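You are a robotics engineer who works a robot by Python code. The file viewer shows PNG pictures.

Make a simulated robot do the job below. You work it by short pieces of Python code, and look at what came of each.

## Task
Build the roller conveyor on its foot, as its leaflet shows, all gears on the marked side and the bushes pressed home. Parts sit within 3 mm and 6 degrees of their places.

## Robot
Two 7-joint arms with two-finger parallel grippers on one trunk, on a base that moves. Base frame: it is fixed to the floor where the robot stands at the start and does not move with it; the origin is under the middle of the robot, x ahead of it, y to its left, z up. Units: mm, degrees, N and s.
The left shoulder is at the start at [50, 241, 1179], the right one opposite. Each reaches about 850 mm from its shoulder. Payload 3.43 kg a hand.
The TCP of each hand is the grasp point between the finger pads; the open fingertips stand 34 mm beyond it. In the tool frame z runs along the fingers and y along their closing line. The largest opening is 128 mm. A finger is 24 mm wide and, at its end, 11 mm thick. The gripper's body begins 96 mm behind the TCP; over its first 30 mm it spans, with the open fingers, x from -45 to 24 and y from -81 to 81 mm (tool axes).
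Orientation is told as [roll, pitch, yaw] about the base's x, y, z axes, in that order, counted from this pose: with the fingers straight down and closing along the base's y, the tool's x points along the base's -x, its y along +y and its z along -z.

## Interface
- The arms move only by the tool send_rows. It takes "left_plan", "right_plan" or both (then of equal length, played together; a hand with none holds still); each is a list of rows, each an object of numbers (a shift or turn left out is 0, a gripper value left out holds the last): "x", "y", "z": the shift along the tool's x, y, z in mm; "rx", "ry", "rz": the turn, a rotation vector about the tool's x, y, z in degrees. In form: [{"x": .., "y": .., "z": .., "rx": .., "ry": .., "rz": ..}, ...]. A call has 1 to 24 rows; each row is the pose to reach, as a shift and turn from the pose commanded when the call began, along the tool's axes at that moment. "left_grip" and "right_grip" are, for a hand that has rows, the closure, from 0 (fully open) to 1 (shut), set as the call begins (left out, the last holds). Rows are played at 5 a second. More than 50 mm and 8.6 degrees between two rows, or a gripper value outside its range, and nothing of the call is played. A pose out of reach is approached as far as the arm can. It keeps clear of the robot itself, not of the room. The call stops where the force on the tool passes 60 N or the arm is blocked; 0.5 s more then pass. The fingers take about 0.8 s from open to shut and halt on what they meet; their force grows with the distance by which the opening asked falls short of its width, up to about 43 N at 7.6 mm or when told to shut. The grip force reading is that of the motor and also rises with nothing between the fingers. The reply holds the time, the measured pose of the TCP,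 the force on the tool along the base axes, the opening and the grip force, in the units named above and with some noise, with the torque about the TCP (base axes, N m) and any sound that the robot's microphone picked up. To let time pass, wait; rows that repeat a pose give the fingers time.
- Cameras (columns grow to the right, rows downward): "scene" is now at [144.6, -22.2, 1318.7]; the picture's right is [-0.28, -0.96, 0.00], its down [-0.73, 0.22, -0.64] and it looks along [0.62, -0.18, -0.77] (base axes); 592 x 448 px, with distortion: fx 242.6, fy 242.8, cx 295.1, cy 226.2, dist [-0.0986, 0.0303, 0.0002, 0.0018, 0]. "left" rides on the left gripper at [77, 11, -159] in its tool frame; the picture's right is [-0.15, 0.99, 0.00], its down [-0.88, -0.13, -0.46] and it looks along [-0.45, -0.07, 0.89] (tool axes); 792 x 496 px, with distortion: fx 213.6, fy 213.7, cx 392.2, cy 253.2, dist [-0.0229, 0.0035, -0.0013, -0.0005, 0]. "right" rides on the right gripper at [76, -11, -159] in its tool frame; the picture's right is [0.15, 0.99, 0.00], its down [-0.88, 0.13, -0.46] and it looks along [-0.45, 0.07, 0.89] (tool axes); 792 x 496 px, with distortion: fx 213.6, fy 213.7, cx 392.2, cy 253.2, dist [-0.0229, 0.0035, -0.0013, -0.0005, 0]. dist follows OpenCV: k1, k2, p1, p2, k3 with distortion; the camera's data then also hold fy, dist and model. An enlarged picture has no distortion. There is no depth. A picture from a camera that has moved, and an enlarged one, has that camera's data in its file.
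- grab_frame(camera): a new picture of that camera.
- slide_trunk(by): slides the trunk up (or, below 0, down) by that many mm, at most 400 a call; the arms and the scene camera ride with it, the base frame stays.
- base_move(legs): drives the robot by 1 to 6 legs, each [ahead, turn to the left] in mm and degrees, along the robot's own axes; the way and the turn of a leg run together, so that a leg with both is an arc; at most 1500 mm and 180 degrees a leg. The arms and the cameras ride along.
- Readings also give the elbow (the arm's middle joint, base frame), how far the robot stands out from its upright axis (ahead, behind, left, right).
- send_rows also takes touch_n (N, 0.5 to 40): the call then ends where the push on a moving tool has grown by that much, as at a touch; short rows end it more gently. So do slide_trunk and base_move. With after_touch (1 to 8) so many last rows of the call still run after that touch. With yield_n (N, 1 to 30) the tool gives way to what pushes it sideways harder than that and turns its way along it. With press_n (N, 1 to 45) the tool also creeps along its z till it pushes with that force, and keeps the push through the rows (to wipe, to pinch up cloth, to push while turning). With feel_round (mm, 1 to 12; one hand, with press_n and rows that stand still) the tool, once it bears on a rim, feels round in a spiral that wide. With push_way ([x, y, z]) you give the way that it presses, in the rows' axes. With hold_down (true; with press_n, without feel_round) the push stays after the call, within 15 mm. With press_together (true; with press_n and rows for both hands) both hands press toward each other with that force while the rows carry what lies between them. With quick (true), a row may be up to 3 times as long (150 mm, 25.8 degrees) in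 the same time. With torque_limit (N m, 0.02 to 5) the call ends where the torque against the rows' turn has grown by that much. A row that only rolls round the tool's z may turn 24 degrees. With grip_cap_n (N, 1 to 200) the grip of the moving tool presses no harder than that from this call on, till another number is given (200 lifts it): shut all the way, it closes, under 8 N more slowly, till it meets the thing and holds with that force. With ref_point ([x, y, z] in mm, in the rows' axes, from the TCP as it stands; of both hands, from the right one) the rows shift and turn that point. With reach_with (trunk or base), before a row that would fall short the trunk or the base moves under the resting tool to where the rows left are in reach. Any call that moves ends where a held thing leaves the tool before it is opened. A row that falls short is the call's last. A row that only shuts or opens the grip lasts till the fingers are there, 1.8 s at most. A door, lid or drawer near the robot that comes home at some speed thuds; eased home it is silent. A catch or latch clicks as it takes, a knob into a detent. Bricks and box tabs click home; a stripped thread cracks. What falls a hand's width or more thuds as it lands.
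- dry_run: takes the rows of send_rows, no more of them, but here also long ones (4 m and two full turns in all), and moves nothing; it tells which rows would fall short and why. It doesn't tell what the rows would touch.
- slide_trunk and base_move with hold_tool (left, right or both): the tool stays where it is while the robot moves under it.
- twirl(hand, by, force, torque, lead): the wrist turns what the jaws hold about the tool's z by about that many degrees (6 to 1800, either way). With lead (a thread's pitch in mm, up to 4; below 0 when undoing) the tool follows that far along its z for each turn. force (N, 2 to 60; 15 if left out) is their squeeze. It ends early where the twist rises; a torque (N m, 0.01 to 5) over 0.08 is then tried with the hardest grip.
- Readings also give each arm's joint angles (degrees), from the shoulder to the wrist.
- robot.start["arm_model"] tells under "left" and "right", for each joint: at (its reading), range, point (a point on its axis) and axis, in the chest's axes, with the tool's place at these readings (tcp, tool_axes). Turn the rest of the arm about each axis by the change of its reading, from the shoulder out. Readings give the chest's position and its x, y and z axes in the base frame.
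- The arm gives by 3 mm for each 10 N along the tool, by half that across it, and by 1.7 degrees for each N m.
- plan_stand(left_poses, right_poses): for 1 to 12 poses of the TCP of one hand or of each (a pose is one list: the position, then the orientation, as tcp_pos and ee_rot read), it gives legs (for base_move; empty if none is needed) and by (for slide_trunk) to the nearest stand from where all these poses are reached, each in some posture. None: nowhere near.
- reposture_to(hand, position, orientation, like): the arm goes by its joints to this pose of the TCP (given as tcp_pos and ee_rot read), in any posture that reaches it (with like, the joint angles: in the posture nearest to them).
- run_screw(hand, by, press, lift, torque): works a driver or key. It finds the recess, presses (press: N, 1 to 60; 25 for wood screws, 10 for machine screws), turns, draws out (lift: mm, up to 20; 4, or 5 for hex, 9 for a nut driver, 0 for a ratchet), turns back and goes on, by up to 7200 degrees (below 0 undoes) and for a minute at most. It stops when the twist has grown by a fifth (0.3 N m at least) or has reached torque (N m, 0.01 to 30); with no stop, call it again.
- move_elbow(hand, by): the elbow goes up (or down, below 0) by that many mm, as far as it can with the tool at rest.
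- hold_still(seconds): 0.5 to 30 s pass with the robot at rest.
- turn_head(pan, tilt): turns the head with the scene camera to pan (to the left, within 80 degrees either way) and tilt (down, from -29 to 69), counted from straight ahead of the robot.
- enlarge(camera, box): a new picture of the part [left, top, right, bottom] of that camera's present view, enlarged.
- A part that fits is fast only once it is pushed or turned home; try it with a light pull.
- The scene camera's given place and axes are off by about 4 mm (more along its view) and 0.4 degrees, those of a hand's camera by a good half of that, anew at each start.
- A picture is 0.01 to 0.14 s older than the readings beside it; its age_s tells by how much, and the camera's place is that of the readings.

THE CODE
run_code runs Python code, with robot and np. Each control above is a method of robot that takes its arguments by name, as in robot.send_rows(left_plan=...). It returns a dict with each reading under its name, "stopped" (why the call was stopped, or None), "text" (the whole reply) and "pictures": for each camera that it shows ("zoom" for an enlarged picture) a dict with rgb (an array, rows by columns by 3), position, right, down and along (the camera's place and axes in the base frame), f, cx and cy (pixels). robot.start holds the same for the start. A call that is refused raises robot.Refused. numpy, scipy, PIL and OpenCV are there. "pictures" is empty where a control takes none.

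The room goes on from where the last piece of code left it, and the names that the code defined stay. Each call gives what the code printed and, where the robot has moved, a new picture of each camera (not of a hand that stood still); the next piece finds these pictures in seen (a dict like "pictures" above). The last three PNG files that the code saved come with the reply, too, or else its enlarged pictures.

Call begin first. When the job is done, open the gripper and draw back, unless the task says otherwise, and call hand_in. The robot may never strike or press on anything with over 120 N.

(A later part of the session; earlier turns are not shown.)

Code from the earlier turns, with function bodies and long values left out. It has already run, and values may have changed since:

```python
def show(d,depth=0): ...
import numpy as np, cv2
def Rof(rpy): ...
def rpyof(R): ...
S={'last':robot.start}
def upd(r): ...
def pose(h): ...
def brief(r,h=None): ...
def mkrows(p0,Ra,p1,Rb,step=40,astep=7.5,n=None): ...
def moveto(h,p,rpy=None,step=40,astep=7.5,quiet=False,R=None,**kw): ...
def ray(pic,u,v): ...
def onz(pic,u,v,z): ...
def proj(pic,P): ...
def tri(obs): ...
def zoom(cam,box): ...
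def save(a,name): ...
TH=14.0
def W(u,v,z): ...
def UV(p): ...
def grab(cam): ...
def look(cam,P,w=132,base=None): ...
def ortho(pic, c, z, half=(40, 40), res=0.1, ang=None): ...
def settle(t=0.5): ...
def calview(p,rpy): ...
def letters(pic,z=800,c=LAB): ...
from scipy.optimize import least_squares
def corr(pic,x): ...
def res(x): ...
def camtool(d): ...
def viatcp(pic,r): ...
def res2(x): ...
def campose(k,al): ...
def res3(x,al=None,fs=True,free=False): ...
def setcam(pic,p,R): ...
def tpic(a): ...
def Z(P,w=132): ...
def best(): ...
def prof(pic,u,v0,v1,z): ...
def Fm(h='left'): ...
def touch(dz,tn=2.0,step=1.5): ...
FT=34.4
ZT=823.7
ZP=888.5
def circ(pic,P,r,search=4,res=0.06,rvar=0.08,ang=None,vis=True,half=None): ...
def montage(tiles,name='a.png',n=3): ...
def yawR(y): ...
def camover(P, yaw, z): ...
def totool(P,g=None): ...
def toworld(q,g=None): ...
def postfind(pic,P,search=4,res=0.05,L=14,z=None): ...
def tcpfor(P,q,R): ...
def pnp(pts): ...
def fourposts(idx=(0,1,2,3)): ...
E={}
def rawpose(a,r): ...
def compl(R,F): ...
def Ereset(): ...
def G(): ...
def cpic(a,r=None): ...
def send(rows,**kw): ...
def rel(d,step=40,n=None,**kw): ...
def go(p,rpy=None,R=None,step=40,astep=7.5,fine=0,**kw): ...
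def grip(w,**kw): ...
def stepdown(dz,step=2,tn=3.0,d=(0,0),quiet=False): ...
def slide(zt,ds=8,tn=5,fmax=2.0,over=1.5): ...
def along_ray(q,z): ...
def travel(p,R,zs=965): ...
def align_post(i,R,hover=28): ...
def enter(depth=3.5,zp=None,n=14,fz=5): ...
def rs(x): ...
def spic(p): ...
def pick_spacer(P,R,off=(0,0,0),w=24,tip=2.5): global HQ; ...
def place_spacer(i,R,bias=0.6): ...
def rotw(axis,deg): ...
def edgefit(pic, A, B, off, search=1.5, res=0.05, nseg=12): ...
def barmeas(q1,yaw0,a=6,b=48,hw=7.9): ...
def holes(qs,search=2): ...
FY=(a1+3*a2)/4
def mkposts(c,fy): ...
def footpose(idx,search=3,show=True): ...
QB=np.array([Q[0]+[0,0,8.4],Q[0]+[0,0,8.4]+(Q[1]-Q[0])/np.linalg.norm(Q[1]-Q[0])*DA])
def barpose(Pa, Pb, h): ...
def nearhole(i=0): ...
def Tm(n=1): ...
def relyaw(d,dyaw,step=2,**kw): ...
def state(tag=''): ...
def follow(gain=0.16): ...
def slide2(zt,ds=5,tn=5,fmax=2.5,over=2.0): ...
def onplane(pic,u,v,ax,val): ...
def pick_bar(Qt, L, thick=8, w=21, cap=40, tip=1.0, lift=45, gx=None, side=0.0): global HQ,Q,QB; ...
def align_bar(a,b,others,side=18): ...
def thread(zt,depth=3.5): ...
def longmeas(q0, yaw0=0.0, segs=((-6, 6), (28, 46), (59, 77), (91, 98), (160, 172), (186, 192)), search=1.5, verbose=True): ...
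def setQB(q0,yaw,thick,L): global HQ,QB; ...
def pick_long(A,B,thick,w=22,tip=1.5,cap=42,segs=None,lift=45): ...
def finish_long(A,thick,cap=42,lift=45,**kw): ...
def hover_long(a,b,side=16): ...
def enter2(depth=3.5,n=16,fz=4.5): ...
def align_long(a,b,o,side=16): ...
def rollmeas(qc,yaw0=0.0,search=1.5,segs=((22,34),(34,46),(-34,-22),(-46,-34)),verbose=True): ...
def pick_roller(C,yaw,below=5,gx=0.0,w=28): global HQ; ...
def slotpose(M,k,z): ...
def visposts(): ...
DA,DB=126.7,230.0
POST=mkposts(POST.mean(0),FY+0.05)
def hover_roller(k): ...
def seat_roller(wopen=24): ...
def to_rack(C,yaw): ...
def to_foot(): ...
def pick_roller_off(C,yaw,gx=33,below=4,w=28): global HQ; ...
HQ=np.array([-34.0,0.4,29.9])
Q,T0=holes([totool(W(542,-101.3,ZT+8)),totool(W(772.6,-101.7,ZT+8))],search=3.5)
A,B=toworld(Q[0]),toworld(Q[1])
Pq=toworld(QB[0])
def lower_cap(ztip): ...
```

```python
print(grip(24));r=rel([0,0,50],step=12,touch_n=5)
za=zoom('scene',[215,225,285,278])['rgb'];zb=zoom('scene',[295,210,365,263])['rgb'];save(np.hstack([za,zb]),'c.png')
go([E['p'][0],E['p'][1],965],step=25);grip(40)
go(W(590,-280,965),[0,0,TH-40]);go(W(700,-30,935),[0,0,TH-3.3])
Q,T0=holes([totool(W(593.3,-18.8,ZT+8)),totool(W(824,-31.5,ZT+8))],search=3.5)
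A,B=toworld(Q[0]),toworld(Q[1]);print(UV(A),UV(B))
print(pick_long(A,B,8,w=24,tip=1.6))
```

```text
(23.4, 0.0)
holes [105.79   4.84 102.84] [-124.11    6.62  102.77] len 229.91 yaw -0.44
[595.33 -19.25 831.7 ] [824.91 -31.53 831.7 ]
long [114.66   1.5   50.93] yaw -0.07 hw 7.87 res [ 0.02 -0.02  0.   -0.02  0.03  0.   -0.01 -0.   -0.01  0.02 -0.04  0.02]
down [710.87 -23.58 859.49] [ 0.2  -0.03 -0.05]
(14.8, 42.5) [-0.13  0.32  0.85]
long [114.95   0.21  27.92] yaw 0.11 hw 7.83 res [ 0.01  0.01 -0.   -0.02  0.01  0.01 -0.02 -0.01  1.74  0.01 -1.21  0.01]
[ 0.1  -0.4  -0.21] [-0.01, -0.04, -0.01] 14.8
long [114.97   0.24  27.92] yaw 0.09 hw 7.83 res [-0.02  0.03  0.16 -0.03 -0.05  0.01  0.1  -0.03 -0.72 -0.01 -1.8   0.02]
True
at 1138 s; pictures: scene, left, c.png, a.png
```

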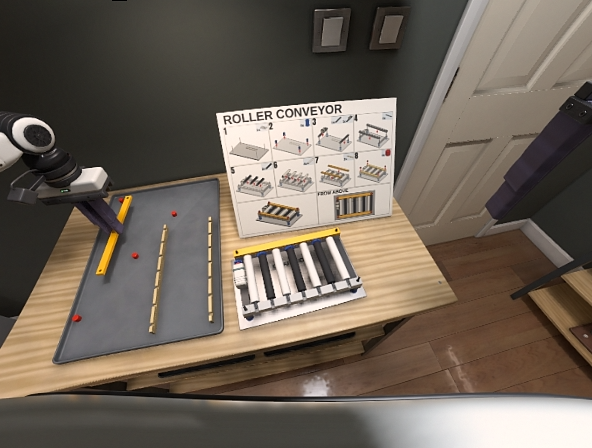

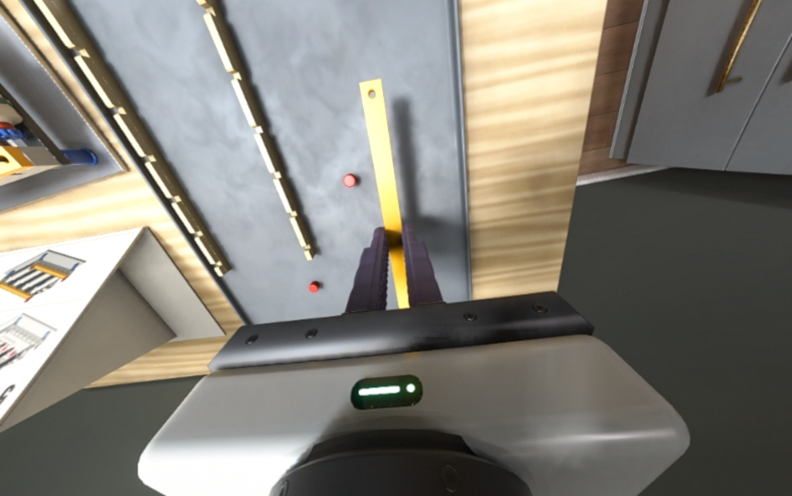

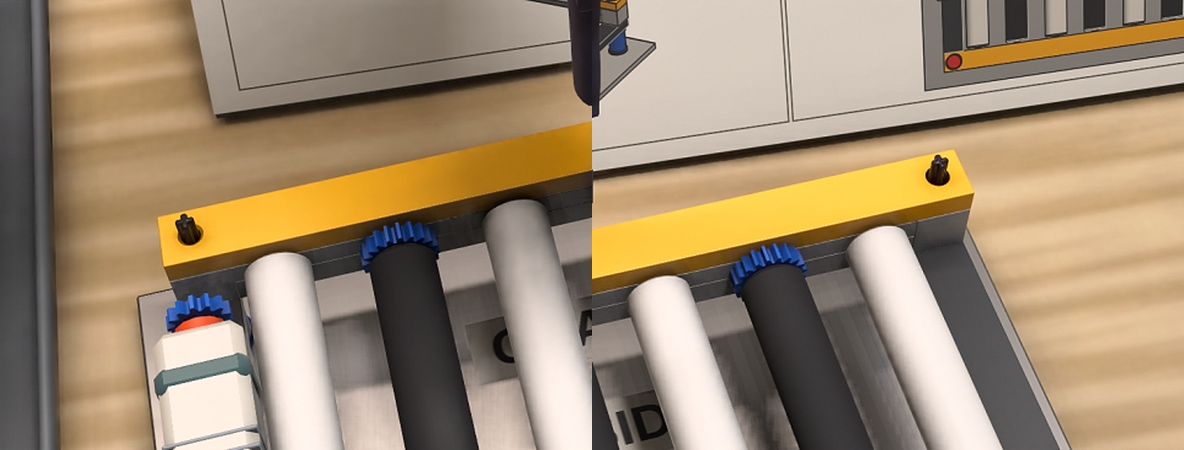

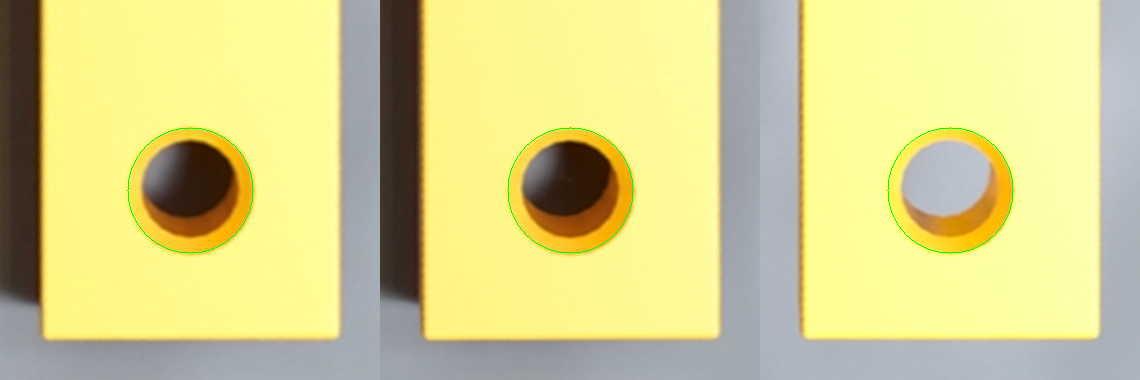

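```python
_pf=postfind
LV={0:14,1:5,2:14,3:5}
def postfind(pic,P,search=4,res=0.05,L=None,z=None):
    if L is None: L=LV[int(np.argmin(np.linalg.norm(POST[:,:2]-np.array(P)[:2],axis=1)))]
    return _pf(pic,P,search=search,res=res,L=L,z=z)
go(W(700,-30,965),step=25);go(W(610,-150,965),[0,0,FY-90]);go(W(540,-330,965));go(W(490,-450,965))
d=align_long(0,2,1);print(S['last']['left_joint angles'])
Pq=toworld(QB[0]);montage([cv2.resize(ortho(Z(Pq),Pq,Pq[2],half=(10,10),res=0.05,ang=FY)[0],(500,500))],'b.png')
```

```text
foot [-1.27  0.36  0.3   0.03  0.    0.07] res [(0, 0.1, np.float64(2.7)), (1, 0.1, np.float64(3.5))]
[array([-17.67,   0.01,  -9.07]), array([-17.64,   0.01,  -9.39])]
by other post [array([-1.3 , -0.52, -3.1 ]), array([-1.41, -0.53, -3.47])] 3.5
by other post [array([-0.26,  0.27, -2.97]), array([-0.4 ,  0.26, -3.38])] 3.5
[79.7, 12.8, -85.6, 110.9, 81.4, -95.4, 22.3]
at 1152 s; pictures: scene, left, a.png, b.png
```

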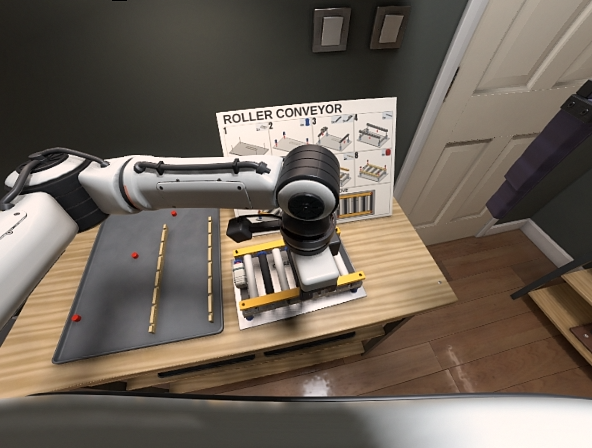

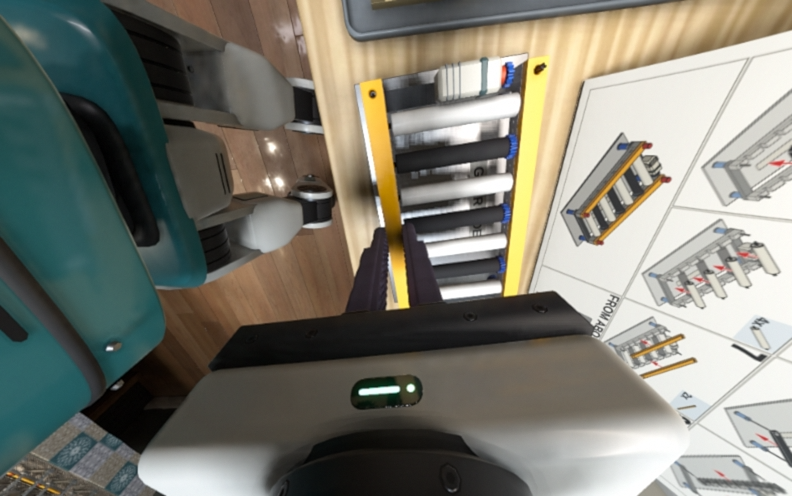

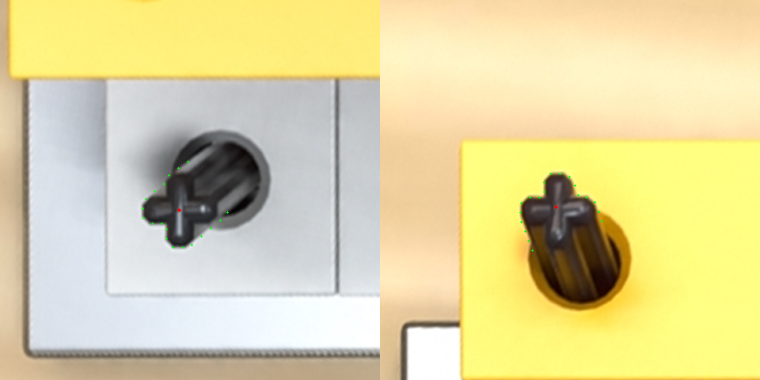

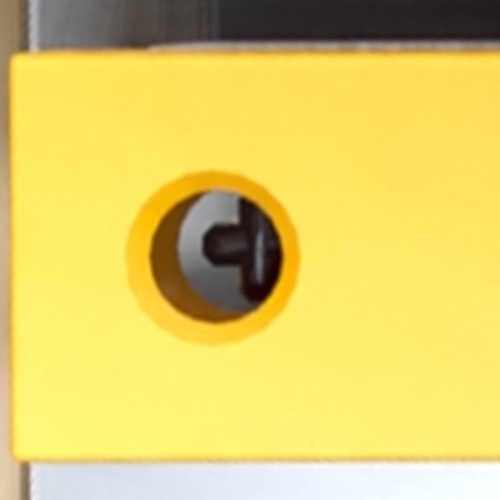

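```python
if lower_cap(880.3):
    print(grip(24));r=rel([0,0,50],step=12,touch_n=5);LV.update({0:5,2:5})
    go([E['p'][0],E['p'][1],965],step=25);go(W(560,-280,965),[0,0,TH-30]);go(W(640,-62,930),[0,0,TH])
    save(zoom('scene',[225,222,375,335])['rgb'],'a.png')
    R2=W(654,-63,ZT+11);save(Z(R2)['rgb'],'b.png')
```

```text
down 6.5 STOP [ 453.4  -449.9   887.74] F [ 0.04 -1.01 -0.48] T [-0.02, 0.0, -0.05]
   [ 453.4  -449.9   887.74] yaw -73.15 F [-0.21 -0.99 -0.48] T [-0.02  0.   -0.05]
  enter [ 453.71 -449.96  887.41] yaw -73.13 F [ 1.22 -0.33  0.3 ] T [-0.05 -0.07  0.01]
  enter [ 453.82 -449.9   886.87] yaw -73.12 F [ 0.7  -0.46  0.11] T [-0.08 -0.    0.01]
  enter [ 454.03 -449.93  886.06] yaw -73.15 F [ 0.3   0.09 -0.31] T [-0.03  0.02  0.01]
  enter [ 454.09 -449.86  885.17] yaw -73.17 F [0.33 0.11 0.26] T [ 0.02 -0.    0.  ]
  enter [ 454.14 -449.82  884.49] yaw -73.17 F [ 0.11 -0.07 -0.38] T [-0.02  0.    0.01]
  enter [ 454.16 -449.82  883.79] yaw -73.18 F [-0.13  0.11 -0.09] T [ 0.03 -0.02  0.02]
  cap [ 454.19 -449.84  882.66] yaw -73.18 F [-0.13  0.09  0.  ] T [0.   0.   0.01]
  cap [ 454.3  -449.79  881.46] yaw -73.18 F [-0.12 -0.32 -0.52] T [0.04 0.02 0.01]
  cap [ 454.41 -449.91  880.47] yaw -73.17 F [ 1.16 -0.66  0.43] T [ 0.01 -0.05  0.01]
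  cap [ 454.33 -449.87  879.2 ] yaw -73.17 F [ 0.61 -0.27 -0.26] T [-0.01 -0.02  0.05]
  cap [ 454.29 -449.86  878.87] yaw -73.17 F [ 0.18 -0.17 -0.53] T [-0.03  0.02  0.07]
long [116.18   0.38  27.92] yaw 0.03 hw 7.87 res [-0.4   0.   -0.01 -0.01  0.85 -0.    0.39  0.09  1.34 -0.02 -1.73 -0.01]
(23.8, 0.0)
at 1181 s; pictures: scene, left, a.png, b.png
```

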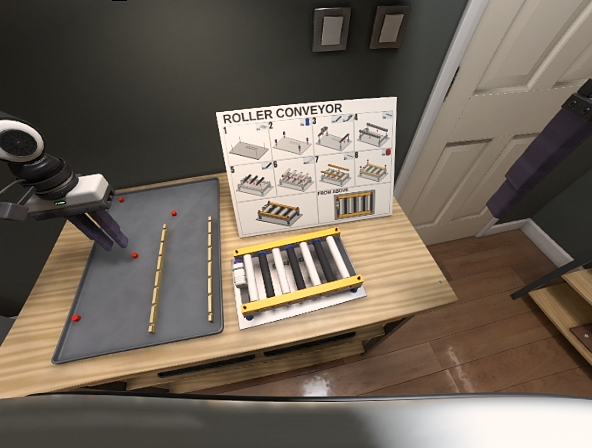

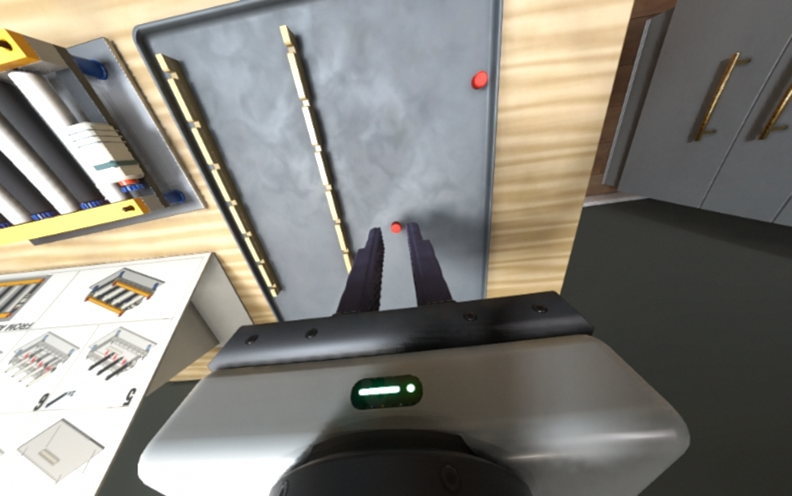

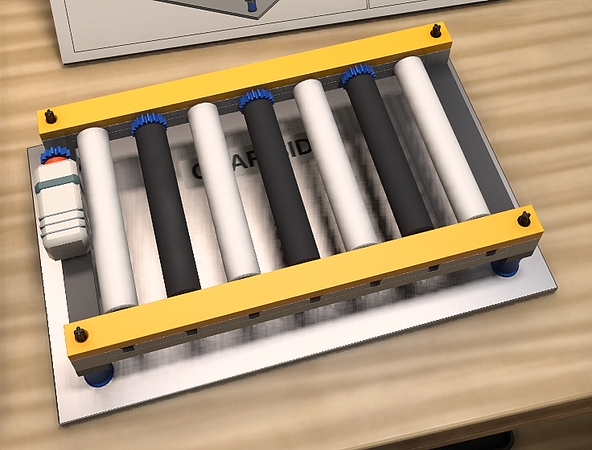

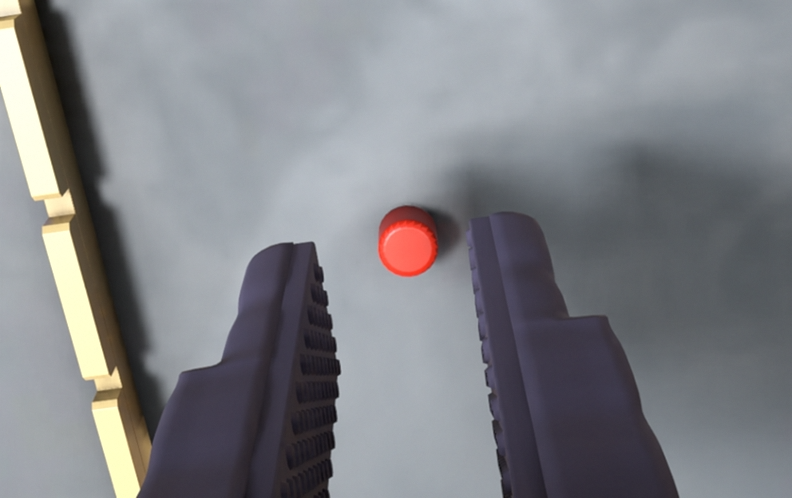

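```python
def bushfit(pic,P,r=None,H=None,dirs=None,hf=20,res=0.05,verbose=True):
    # P: guess of the bottom centre (z taken as known)
    P=np.array(P,float);img,f=ortho(pic,P,P[2],half=(hf,hf),res=res);N=img.shape[0]
    I=cv2.GaussianBlur(img.astype(np.float32),(0,0),1.0);red=(I[...,0]-np.maximum(I[...,1],I[...,2]))/(I.sum(2)/3+15)
    m=(red>0.25).astype(np.uint8);n,lab,st,cen=cv2.connectedComponentsWithStats(m);i=1+np.argmax(st[1:,4])
    core=lab==i;chroma=I[...,0]-np.maximum(I[...,1],I[...,2]);loc=cv2.dilate(chroma*core,np.ones((13,13)))
    m=((chroma>0.5*loc)&(cv2.dilate(core.astype(np.uint8),np.ones((5,5)))>0)).astype(np.uint8)
    ct=max(cv2.findContours(m,cv2.RETR_EXTERNAL,cv2.CHAIN_APPROX_NONE)[0],key=len)[:,0].astype(float)
    X=f(ct[:,0],ct[:,1])[:,:2];o=pic['position'];Hc=o[2]-P[2]
    a0=np.arctan2(*(P-o)[[1,0]]);th=a0+np.radians(np.arange(0,360,10) if dirs is None else np.array(dirs));D=np.c_[np.cos(th),np.sin(th)]
    hs=(X@D.T).max(0)+res/2
    def model(x):
        rr=x[2] if r is None else r;HH=x[3] if H is None else H;out=[]
        for z,dr in ((0,-.4),(.4,0),(HH-1,0),(HH,-.9)):
            k=Hc/(Hc-z);out.append(D@(o[:2]+(x[:2]-o[:2])*k)+(rr+dr)*k)
        return np.max(out,0)
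    t=least_squares(lambda x:model(x)-hs,[P[0],P[1],6.3,11],loss='soft_l1',f_scale=0.1)
    im=img.copy();cv2.polylines(im,[ct.astype(np.int32)],True,(0,255,0),1);S['vis']=cv2.resize(im,(380,380),interpolation=cv2.INTER_AREA)
    C=np.r_[t.x[:2],P[2]]
    if verbose: print('bush',UV(C),'tool',totool(C),'r,H',t.x[2:],'rms %.2f'%np.std(t.fun))
    return C,t.x[2],t.x[3]
R2=W(654,-63,ZT);T=[]
bushfit(Z(R2),R2);T.append(S['vis'])
grip(60);go(camover(R2,TH,885),[0,0,TH]);bushfit(Z(R2),R2);T.append(S['vis'])
go(W(720,30,880),[0,0,TH]);bushfit(Z(R2),R2);T.append(S['vis'])
go(W(654,-63,880),[0,0,TH]);bushfit(Z(R2),R2);T.append(S['vis']);montage(T,n=4)
```

```text
bush [654.8  -60.94 823.7 ] tool [-15.06  -0.06 107.84] r,H [ 6.47 10.56] rms 0.06
bush [656.8  -61.84 823.7 ] tool [75.88 10.94 58.46] r,H [ 6.36 11.45] rms 0.02
bush [655.71 -60.   823.7 ] tool [ 64.23 -87.52  58.72] r,H [ 6.32 11.57] rms 0.04
bush [655.26 -61.47 823.7 ] tool [-1.75 -0.95 54.17] r,H [6.6  9.93] rms 0.27
at 1187 s; pictures: scene, left, a.png
```

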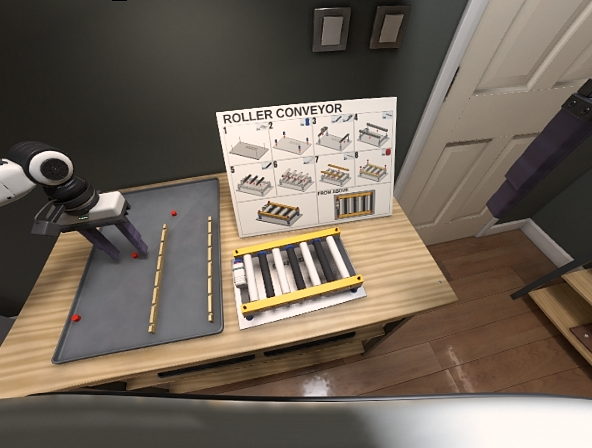

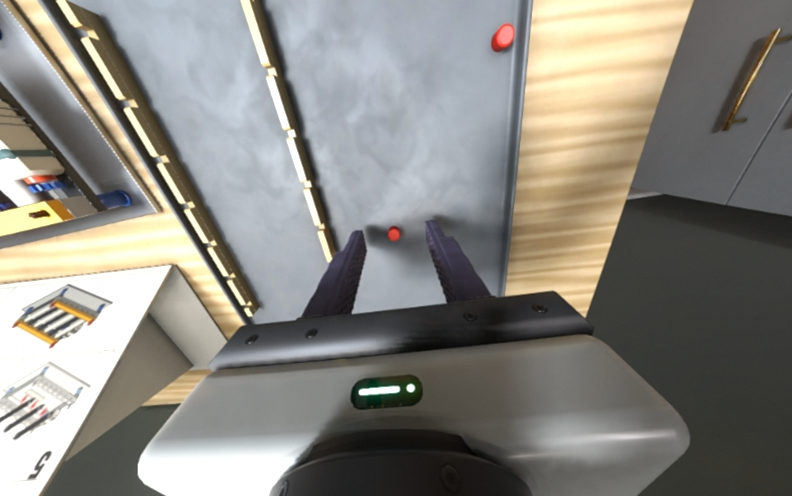

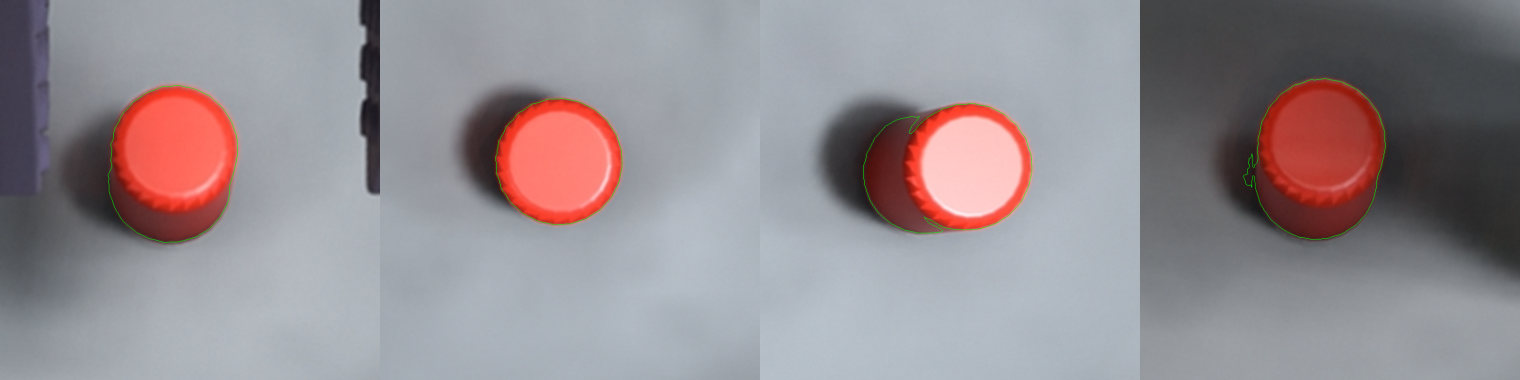

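```python
BR,BH=6.35,11.5
ARC=[-40,-30,-20,-10,0,10,20,30,40,140,150,160,170,180,190,200,210,220]
def pick_bush(P,yaw,off=(0,0,0),w=22,tip=2.5):
    global HQ
    R=yawR(yaw);off=np.array(off,float);grip(w);P=np.array([P[0],P[1],ZT])
    go(P+off+[0,0,FT+22],R=R,step=20)
    P,_,_=bushfit(Z(P),P,BR,BH,ARC);T=[S['vis']]
    go(P+off+[0,0,FT+14],R=R)
    P,_,_=bushfit(Z(P),P,BR,BH,ARC)
    r=go(P+off+[0,0,FT+tip],R=R,step=2.5,touch_n=3)
    if r['stopped']: montage(T);return False
    P,_,_=bushfit(Z(P),P,BR,BH,ARC)
    if abs(totool(P)[1]-0.35)>0.9: rel(E['R'][:,1]*(totool(P)[1]-0.35))
    print(grip(0,grip_cap_n=200),Fm())
    P,_,_=bushfit(Z(P),P,BR,BH,ARC);q=totool(P);T.append(S['vis'])
    rel([0,0,30],step=10)
    P,_,_=bushfit(Z(toworld(q)),toworld(q),BR,BH,ARC);T.append(S['vis']);HQ=totool(P);montage(T,'c.png');print(S['last']['left_gripper_width'])
    return True
def align_bush(i,R,hover=26):
    go(tcpfor(POST[i]+[0,0,hover+15],HQ,R),R=R);go(tcpfor(POST[i]+[0,0,hover],HQ,R),R=R,step=8)
    idx=tuple(sorted(set(visposts())|{i}))
    idx=tuple(j for j in idx if j not in DONE)
    for it in range(3):
        Pm,sc_=postfind(Z(POST[i]),POST[i],z=ZP-0.5);t1=S['vis'];d=Pm-toworld(HQ);print('post',UV(Pm),round(sc_,2),'off',UV(d))
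        if np.linalg.norm(d[:2])<0.5 or it==2: break
        rel([d[0]*.85,d[1]*.85,0])
    montage([t1]);return d
DONE=set()
if pick_bush(W(655.5,-61.3,ZT),TH):
    go([E['p'][0],E['p'][1],965],step=25);go(W(590,-280,965),[0,0,FY])
    d=align_bush(1,yawR(FY));save(Z(POST[1])['rgb'],'b.png')
```

```text
bush [654.8  -61.28 823.7 ] tool [ 0.72  0.42 57.12] r,H [ 6.3 11. ] rms 0.03
bush [654.9  -60.89 823.7 ] tool [ 0.28  0.5  48.49] r,H [ 6.3 11. ] rms 0.17
bush [654.96 -60.97 823.7 ] tool [ 0.2   0.16 37.25] r,H [ 6.3 11. ] rms 0.19
(11.8, 42.9) [-0.12  0.05  0.26]
bush [654.88 -61.14 823.7 ] tool [ 0.29 -0.01 37.24] r,H [ 6.3 11. ] rms 0.66
bush [655.24 -61.15 853.85] tool [-0.12  0.27 37.25] r,H [ 6.3 11. ] rms 0.04
11.8
post [ 575.32 -326.26  888.  ] 2.78 off [  0.45   2.89 -26.81]
post [ 575.06 -327.17  888.  ] 2.91 off [ -0.22  -0.27 -26.95]
at 1202 s; pictures: scene, left, c.png, a.png, b.png
```

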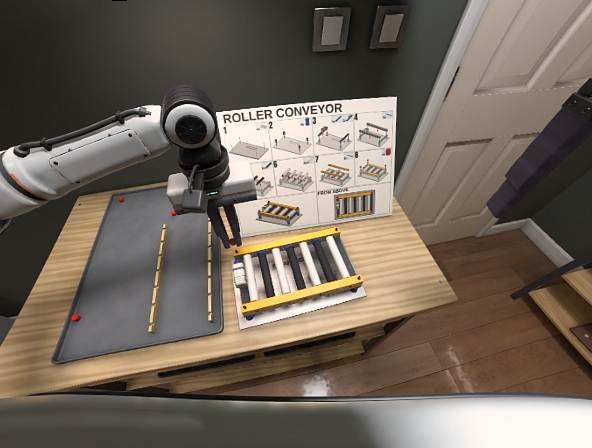

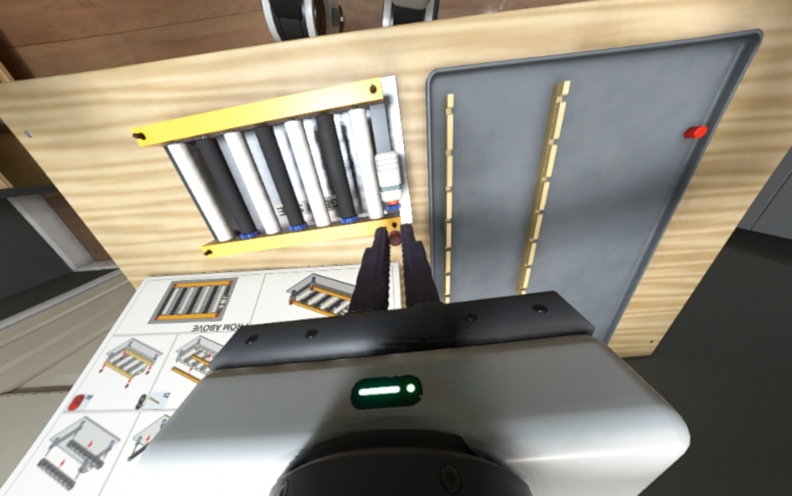

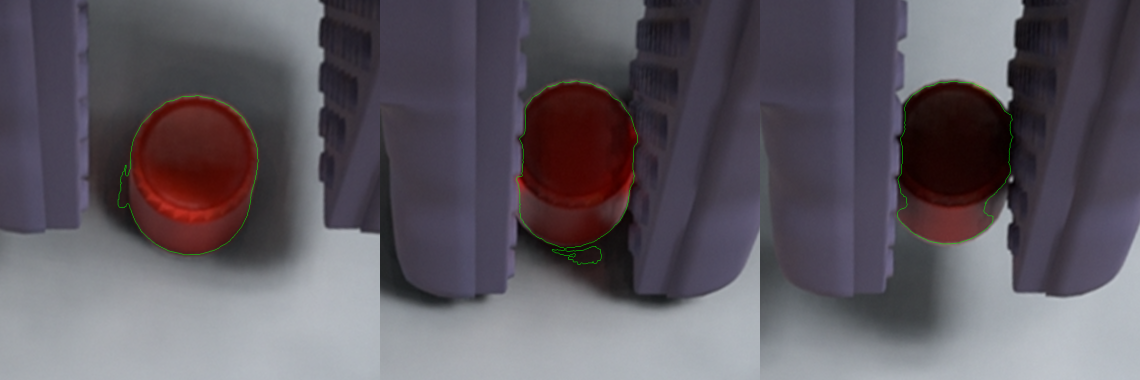

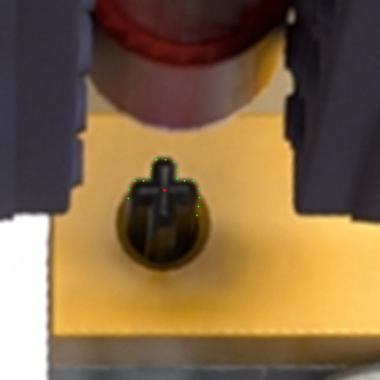

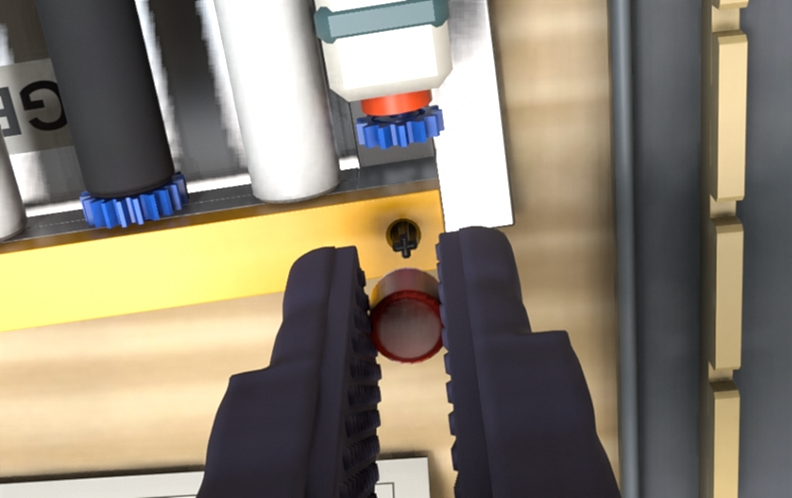

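```python
M=footpose((0,1,2,3),show=False);print(UV(M[1]-toworld(HQ)))
d=M[1]-toworld(HQ);stepdown(-d[2]-2.5,step=4,d=d[:2])
for it in range(3):
    M=footpose((0,2,3),show=False);d=M[1]-toworld(HQ);print('off',UV(d))
    if np.linalg.norm(d[:2])<0.45 or it==2: break
    rel([d[0]*.8,d[1]*.8,0])
def push_steps(n,fmax,idx,i):
    for k in range(n):
        F=Fm();lat=np.clip(F[:2]*0.16,-0.6,0.6)*(np.linalg.norm(F[:2])>0.7)
        if F[2]>fmax: break
        rel([lat[0],lat[1],-0.7]);M=footpose_q(idx);print('  vis',UV(toworld(HQ)-M[i]),'z %.2f'%toworld(HQ)[2],'F',UV(Fm()),'T',UV(S['last']['left_torque']))
import io,contextlib
def footpose_q(idx):
    with contextlib.redirect_stdout(io.StringIO()): return footpose(idx,show=False)
push_steps(10,6,(0,2,3),1)
```

```text
foot [ 0.53  1.77 -3.32 -0.77 -0.05 -0.28] res [(0, 2.4, np.float64(1.3)), (1, 2.4, np.float64(2.9)), (2, 1.8, np.float64(3.6)), (3, 0.4, np.float64(3.0))]
[  1.44  -0.72 -31.47]
  down 29.0 STOP [ 577.03 -327.94  888.  ] F [ 0.01 -0.35  1.24] T [-0.02, 0.01, 0.01]
foot [-0.58  1.2  -1.12  0.09  0.02 -0.03] res [(0, 0.1, np.float64(3.3)), (2, 0.4, np.float64(3.7)), (3, 0.3, np.float64(3.1))]
off [-2.03  0.29 -0.43]
foot [-0.63  1.03 -0.62  0.07 -0.01 -0.01] res [(0, 0.1, np.float64(3.3)), (2, 0.4, np.float64(3.7)), (3, 0.3, np.float64(3.2))]
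off [-0.73  0.01  0.21]
foot [ 0.01  0.93 -0.49  0.05 -0.   -0.01] res [(0, 0.1, np.float64(3.1)), (2, 0.3, np.float64(3.8)), (3, 0.2, np.float64(3.0))]
off [ 0.23 -0.29  0.2 ]
  vis [-0.23  0.22 -0.37] z 887.47 F [ 0.01 -0.41 -0.08] T [ 0.01 -0.01 -0.01]
  vis [-0.23  0.13 -1.61] z 886.65 F [ 0.26  0.05 -0.1 ] T [-0.01 -0.02  0.  ]
  vis [-0.24  0.1  -2.59] z 885.80 F [-0.04 -0.16  0.03] T [0.02 0.03 0.01]
  vis [-0.24  0.13 -3.51] z 885.04 F [ 0.09 -0.29 -0.18] T [ 0.02  0.04 -0.02]
  vis [-0.23  0.15 -3.71] z 884.41 F [-0.36 -0.15  0.1 ] T [ 0.01  0.02 -0.01]
  vis [-0.32 -0.42 -4.65] z 883.57 F [-0.35  0.89 -0.29] T [-0.    0.04  0.01]
  vis [-0.32 -0.37 -5.49] z 882.88 F [0.22 0.02 0.16] T [ 0.03 -0.03  0.  ]
  vis [-0.34 -0.36 -5.71] z 882.20 F [-0.52  0.05  0.17] T [-0.02  0.    0.02]
  vis [-0.29 -0.34 -6.02] z 882.02 F [0.12 0.2  1.68] T [-0.   -0.01  0.  ]
  MSG ['heard: snap']
  vis [-0.27 -0.12 -5.81] z 882.17 F [0.02 0.65 4.39] T [0.02 0.   0.  ]
at 1216 s; pictures: scene, left, 3031_zoom.png, 3032_zoom.png, 3033_zoom.png
```

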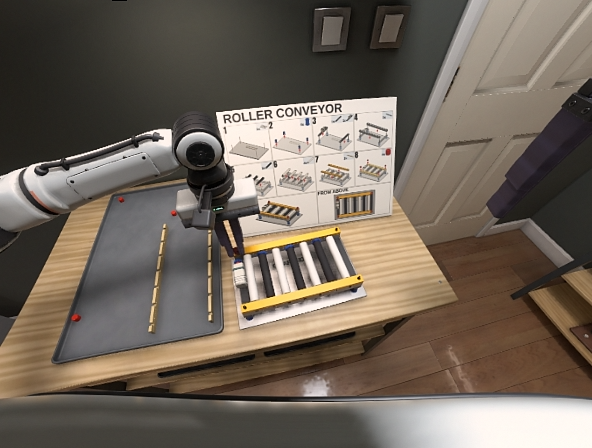

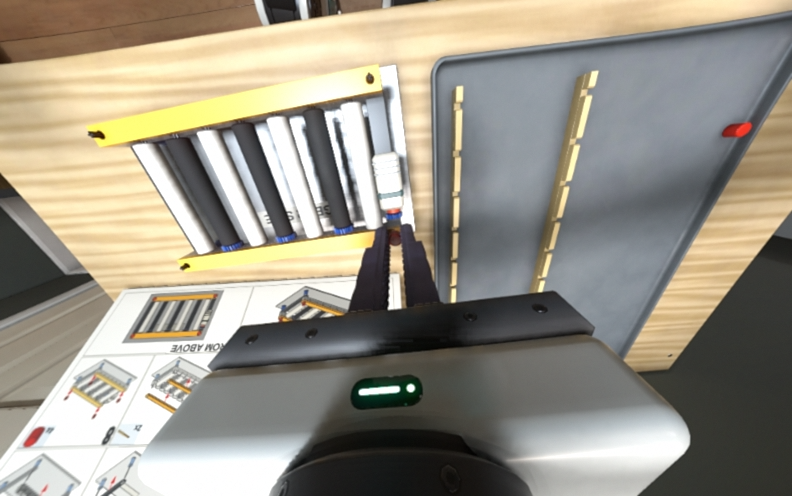

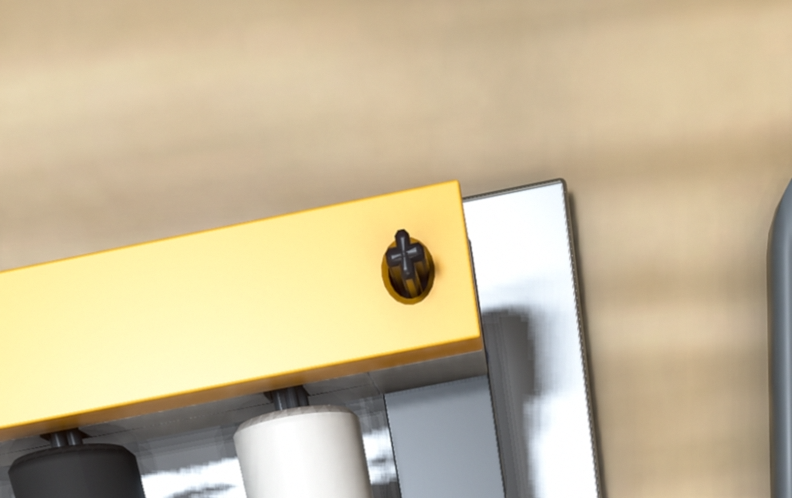

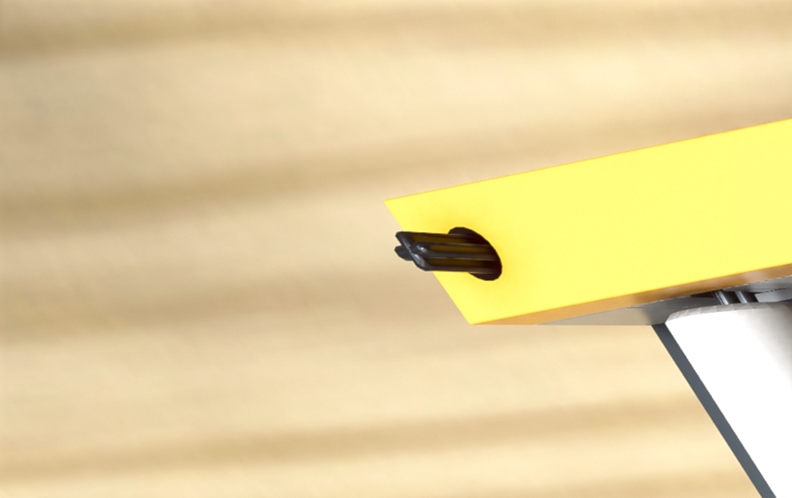

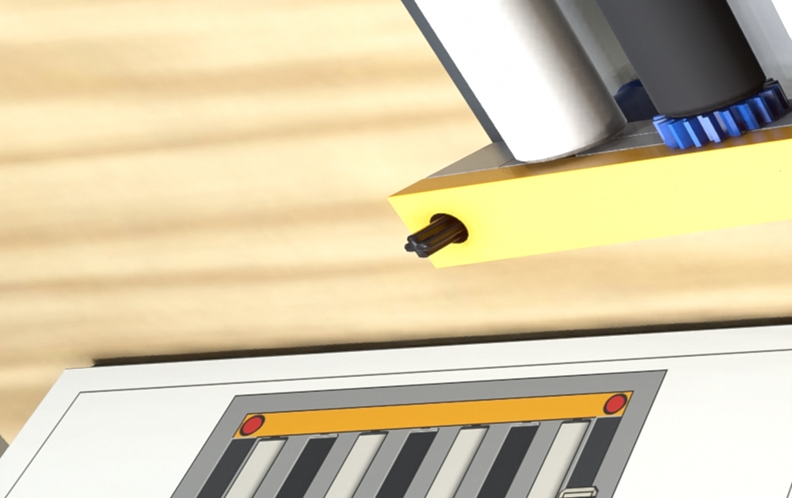

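```python
def press_and_test(idx,i,fp=11,pull=2.5):
    for k in range(8):
        F=Fm()
        if F[2]>fp: break
        lat=np.clip(F[:2]*0.1,-0.4,0.4)*(np.linalg.norm(F[:2])>2);rel([lat[0],lat[1],-0.7])
    M=footpose_q(idx);print('pressed',UV(toworld(HQ)-M[i]),UV(Fm()))
    for k in range(12):
        F=Fm()
        if F[2]<-pull: break
        rel([0,0,1.0 if F[2]>5 else 0.5]);M=footpose_q(idx);dz=(toworld(HQ)-M[i])[2];print('  pull',round(dz,2),UV(Fm()))
        if dz>-4.3: break
    held=Fm()[2]<-pull*0.8
    for k in range(10):
        if Fm()[2]>6: break
        rel([0,0,-0.8])
    print('held',held,'again',UV(Fm()))
    rel([0,0,Fm()[2]*0.28]);return held
held=press_and_test((0,2,3),1)
print(grip(24));rel([0,0,45],step=12,touch_n=5);DONE.add(1)
save(zoom('scene',[215,225,285,278])['rgb'],'a.png');save(Z(POST[1])['rgb'],'b.png')
```

```text
pressed [-0.35 -0.09 -6.28] [-0.95  3.22 11.05]
  pull -5.86 [-1.18  1.22  8.12]
  pull -5.89 [-0.35  0.86  3.92]
  pull -5.83 [-1.95  0.83  4.5 ]
  pull -5.74 [-1.9   0.79  3.16]
  pull -5.65 [ 0.02 -0.24 -0.16]
  pull -5.5 [-0.21  0.06 -0.35]
  pull -5.36 [ 0.19 -0.19  0.17]
  pull -5.22 [-0.07 -0.08 -0.2 ]
  pull -5.3 [-0.1  -0.4  -2.57]
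held True again [-0.59  2.86  7.05]
(23.9, 0.1)
at 1237 s; pictures: scene, left, a.png, b.png
```

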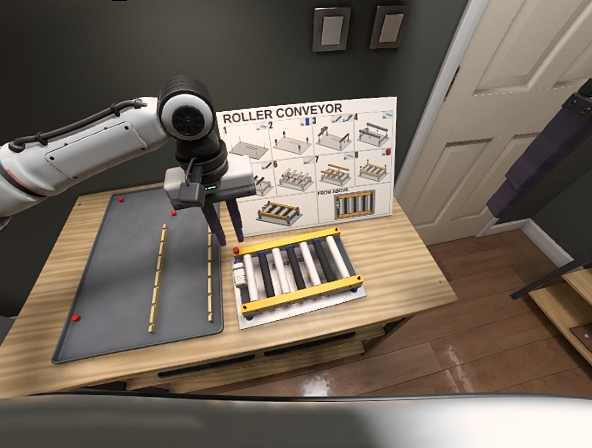

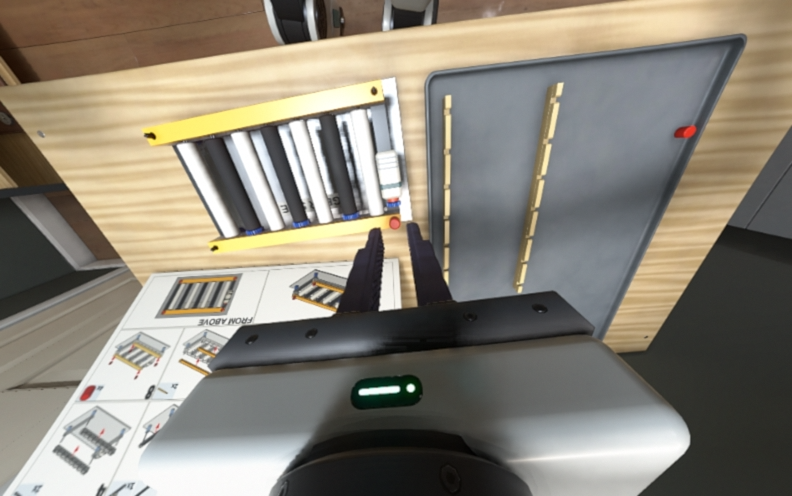

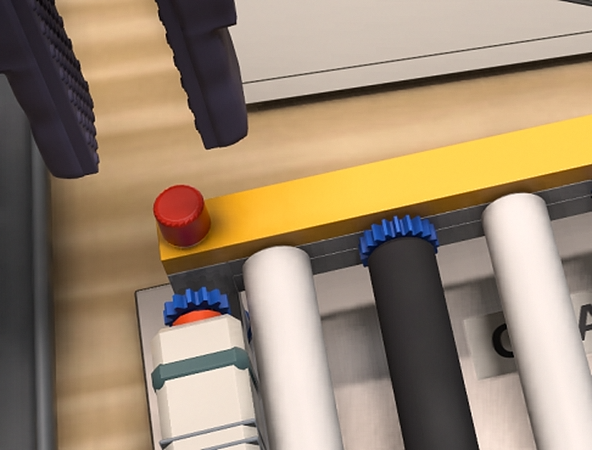

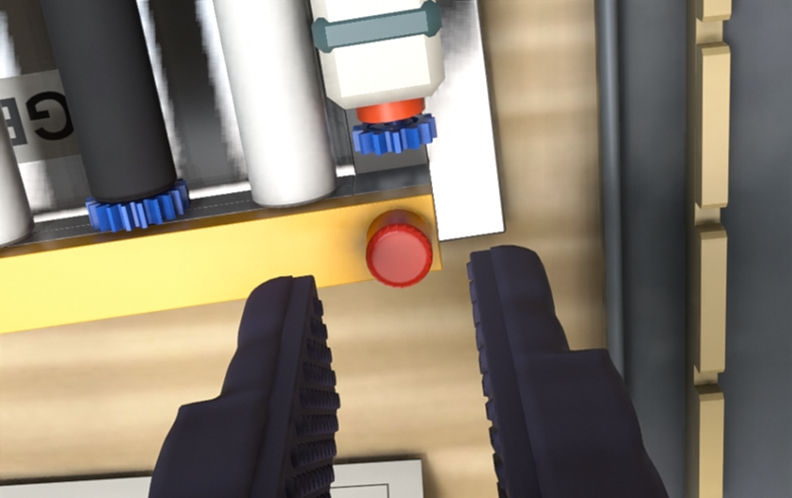

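```python
ZC=882.3
def refpos(j):
    if j in DONE:
        P=np.r_[POST[j][:2],ZC];return bushfit(Z(P),P,BR,BH,list(range(-110,111,10)),hf=14,verbose=False)[0]
    return postfind(Z(POST[j]),POST[j],z=ZP-0.5)[0]
def place_bush(i,j,R,hover=26):
    go(tcpfor(POST[i]+[0,0,hover+15],HQ,R),R=R);go(tcpfor(POST[i]+[0,0,hover],HQ,R),R=R,step=8)
    for it in range(2):
        Pm,sc_=postfind(Z(POST[i]),POST[i],z=ZP-0.5);t1=S['vis'];d=Pm-toworld(HQ);print('post',UV(Pm),round(sc_,2),'off',UV(d))
        if np.linalg.norm(d[:2])<0.8 or it==1: break
        rel([d[0]*.85,d[1]*.85,0])
    ref=Pm-refpos(j);T=[t1,S['vis']];print('ref',UV(ref),np.linalg.norm(ref[:2]))
    if sc_<2 or np.linalg.norm(d[:2])>2 or abs(np.linalg.norm(ref[:2])-DA)>1.5: montage(T);print('check');return False
    stepdown(-d[2]-3,step=4,d=d[:2])
    for it in range(3):
        d=refpos(j)+ref-toworld(HQ);print('off',UV(d))
        if np.linalg.norm(d[:2])<0.45 or it==2: break
        rel([d[0]*.8,d[1]*.8,0])
    T.append(S['vis']);montage(T);snap=False
    for k in range(24):
        F=Fm();z=toworld(HQ)[2];lat=np.clip(F[:2]*0.16,-0.6,0.6)*(np.linalg.norm(F[:2])>0.7)
        if z<ZC+1.5 and F[2]>10: break
        if z>=ZC+1.5 and F[2]>7: print('blocked high');return False
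        r=rel([lat[0],lat[1],-(0.8 if (F[2]<3 or z<ZC+1.5) else 0.3)]);snap|='snap' in r['text'];print('  z %.2f'%toworld(HQ)[2],'F',UV(Fm()))
    z0=toworld(HQ)[2]
    for k in range(12):
        F=Fm()
        if F[2]<-2.5 or toworld(HQ)[2]>z0+2.5: break
        rel([0,0,1.0 if F[2]>5 else 0.5])
    held=Fm()[2]<-2;print('snap',snap,'pull',UV(Fm()),'rose %.2f'%(toworld(HQ)[2]-z0))
    for k in range(10):
        if Fm()[2]>6: break
        rel([0,0,-0.8])
    print('again',UV(Fm()),toworld(HQ)[2]);rel([0,0,Fm()[2]*0.28])
    if not held: return False
    print(grip(24));rel([0,0,45],step=12,touch_n=5);DONE.add(i);save(Z(POST[i])['rgb'],'b.png');return True
go([E['p'][0],E['p'][1],965],step=25);go(W(620,-190,960),[0,0,TH])
if pick_bush(W(779,-148.5,ZT),TH):
    go([E['p'][0],E['p'][1],950],step=25);go(W(620,-190,965),[0,0,FY-90]);go(W(490,-330,965),[0,0,FY-179])
    print(place_bush(0,1,yawR(FY-179)))
```

```text
bush [ 781.19 -147.61  823.7 ] tool [-2.6   2.53 55.23] r,H [ 6.3 11. ] rms 0.75
bush [ 781.5  -148.29  823.7 ] tool [-0.1  -0.24 48.27] r,H [ 6.3 11. ] rms 0.80
bush [ 781.69 -148.54  823.7 ] tool [-0.33 -0.44 36.76] r,H [ 6.3 11. ] rms 0.80
(11.7, 42.9) [-0.01  0.08 -0.25]
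bush [ 779.6  -148.13  823.7 ] tool [ 1.76 -0.03 36.76] r,H [ 6.3 11. ] rms 0.22
bush [ 779.59 -147.83  853.32] tool [ 1.94  0.28 36.76] r,H [ 6.3 11. ] rms 0.06
11.7
post [ 448.79 -332.87  888.  ] 2.1 off [  0.58   2.72 -26.3 ]
post [ 448.06 -332.4   888.  ] 2.24 off [ -0.76   0.89 -26.13]
ref [-126.67   -6.42    5.7 ] 126.82962717041993
  down 23.1  [ 447.93 -332.57  890.94] F [ 0.14  0.06 -0.13] T [-0.02, -0.04, -0.02]
off [ 0.74 -0.18 -2.94]
off [-0.51 -0.94 -2.99]
off [ 0.75 -0.11 -3.04]
  z 890.18 F [-0.16 -0.15 -0.36]
  z 889.36 F [-0.19  0.09 -0.43]
  z 888.65 F [-0.07  0.03  0.49]
  z 887.79 F [-0.15  0.01 -0.54]
  z 886.88 F [0.14 0.2  0.19]
  z 886.07 F [-0.48  0.4  -0.14]
  z 885.35 F [-0.04  0.51  0.23]
  z 884.55 F [-0.31  0.14  0.08]
  z 883.73 F [ 0.32 -0.8   0.11]
  z 882.97 F [-0.31 -0.33 -0.19]
  z 882.17 F [-0.21 -0.21 -0.04]
  MSG ['heard: snap']
  z 880.72 F [ 0.07 -0.07 -2.15]
  z 880.57 F [-0.52 -0.03 -0.23]
  z 879.84 F [-0.11  0.14 -0.09]
  z 879.91 F [-0.37  0.66  2.68]
  z 879.92 F [-0.44  1.2   5.18]
  z 879.85 F [-0.82 -0.29  7.38]
  z 879.84 F [-1.41 -0.41  9.82]
  z 880.01 F [-0.86  1.7  13.08]
snap True pull [ 2.62 -0.65 -3.16] rose 0.69
again [0.37 0.88 7.7 ] 880.0082541737157
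(23.9, 0.0)
True
at 1299 s; pictures: scene, left, c.png, a.png, b.png
```

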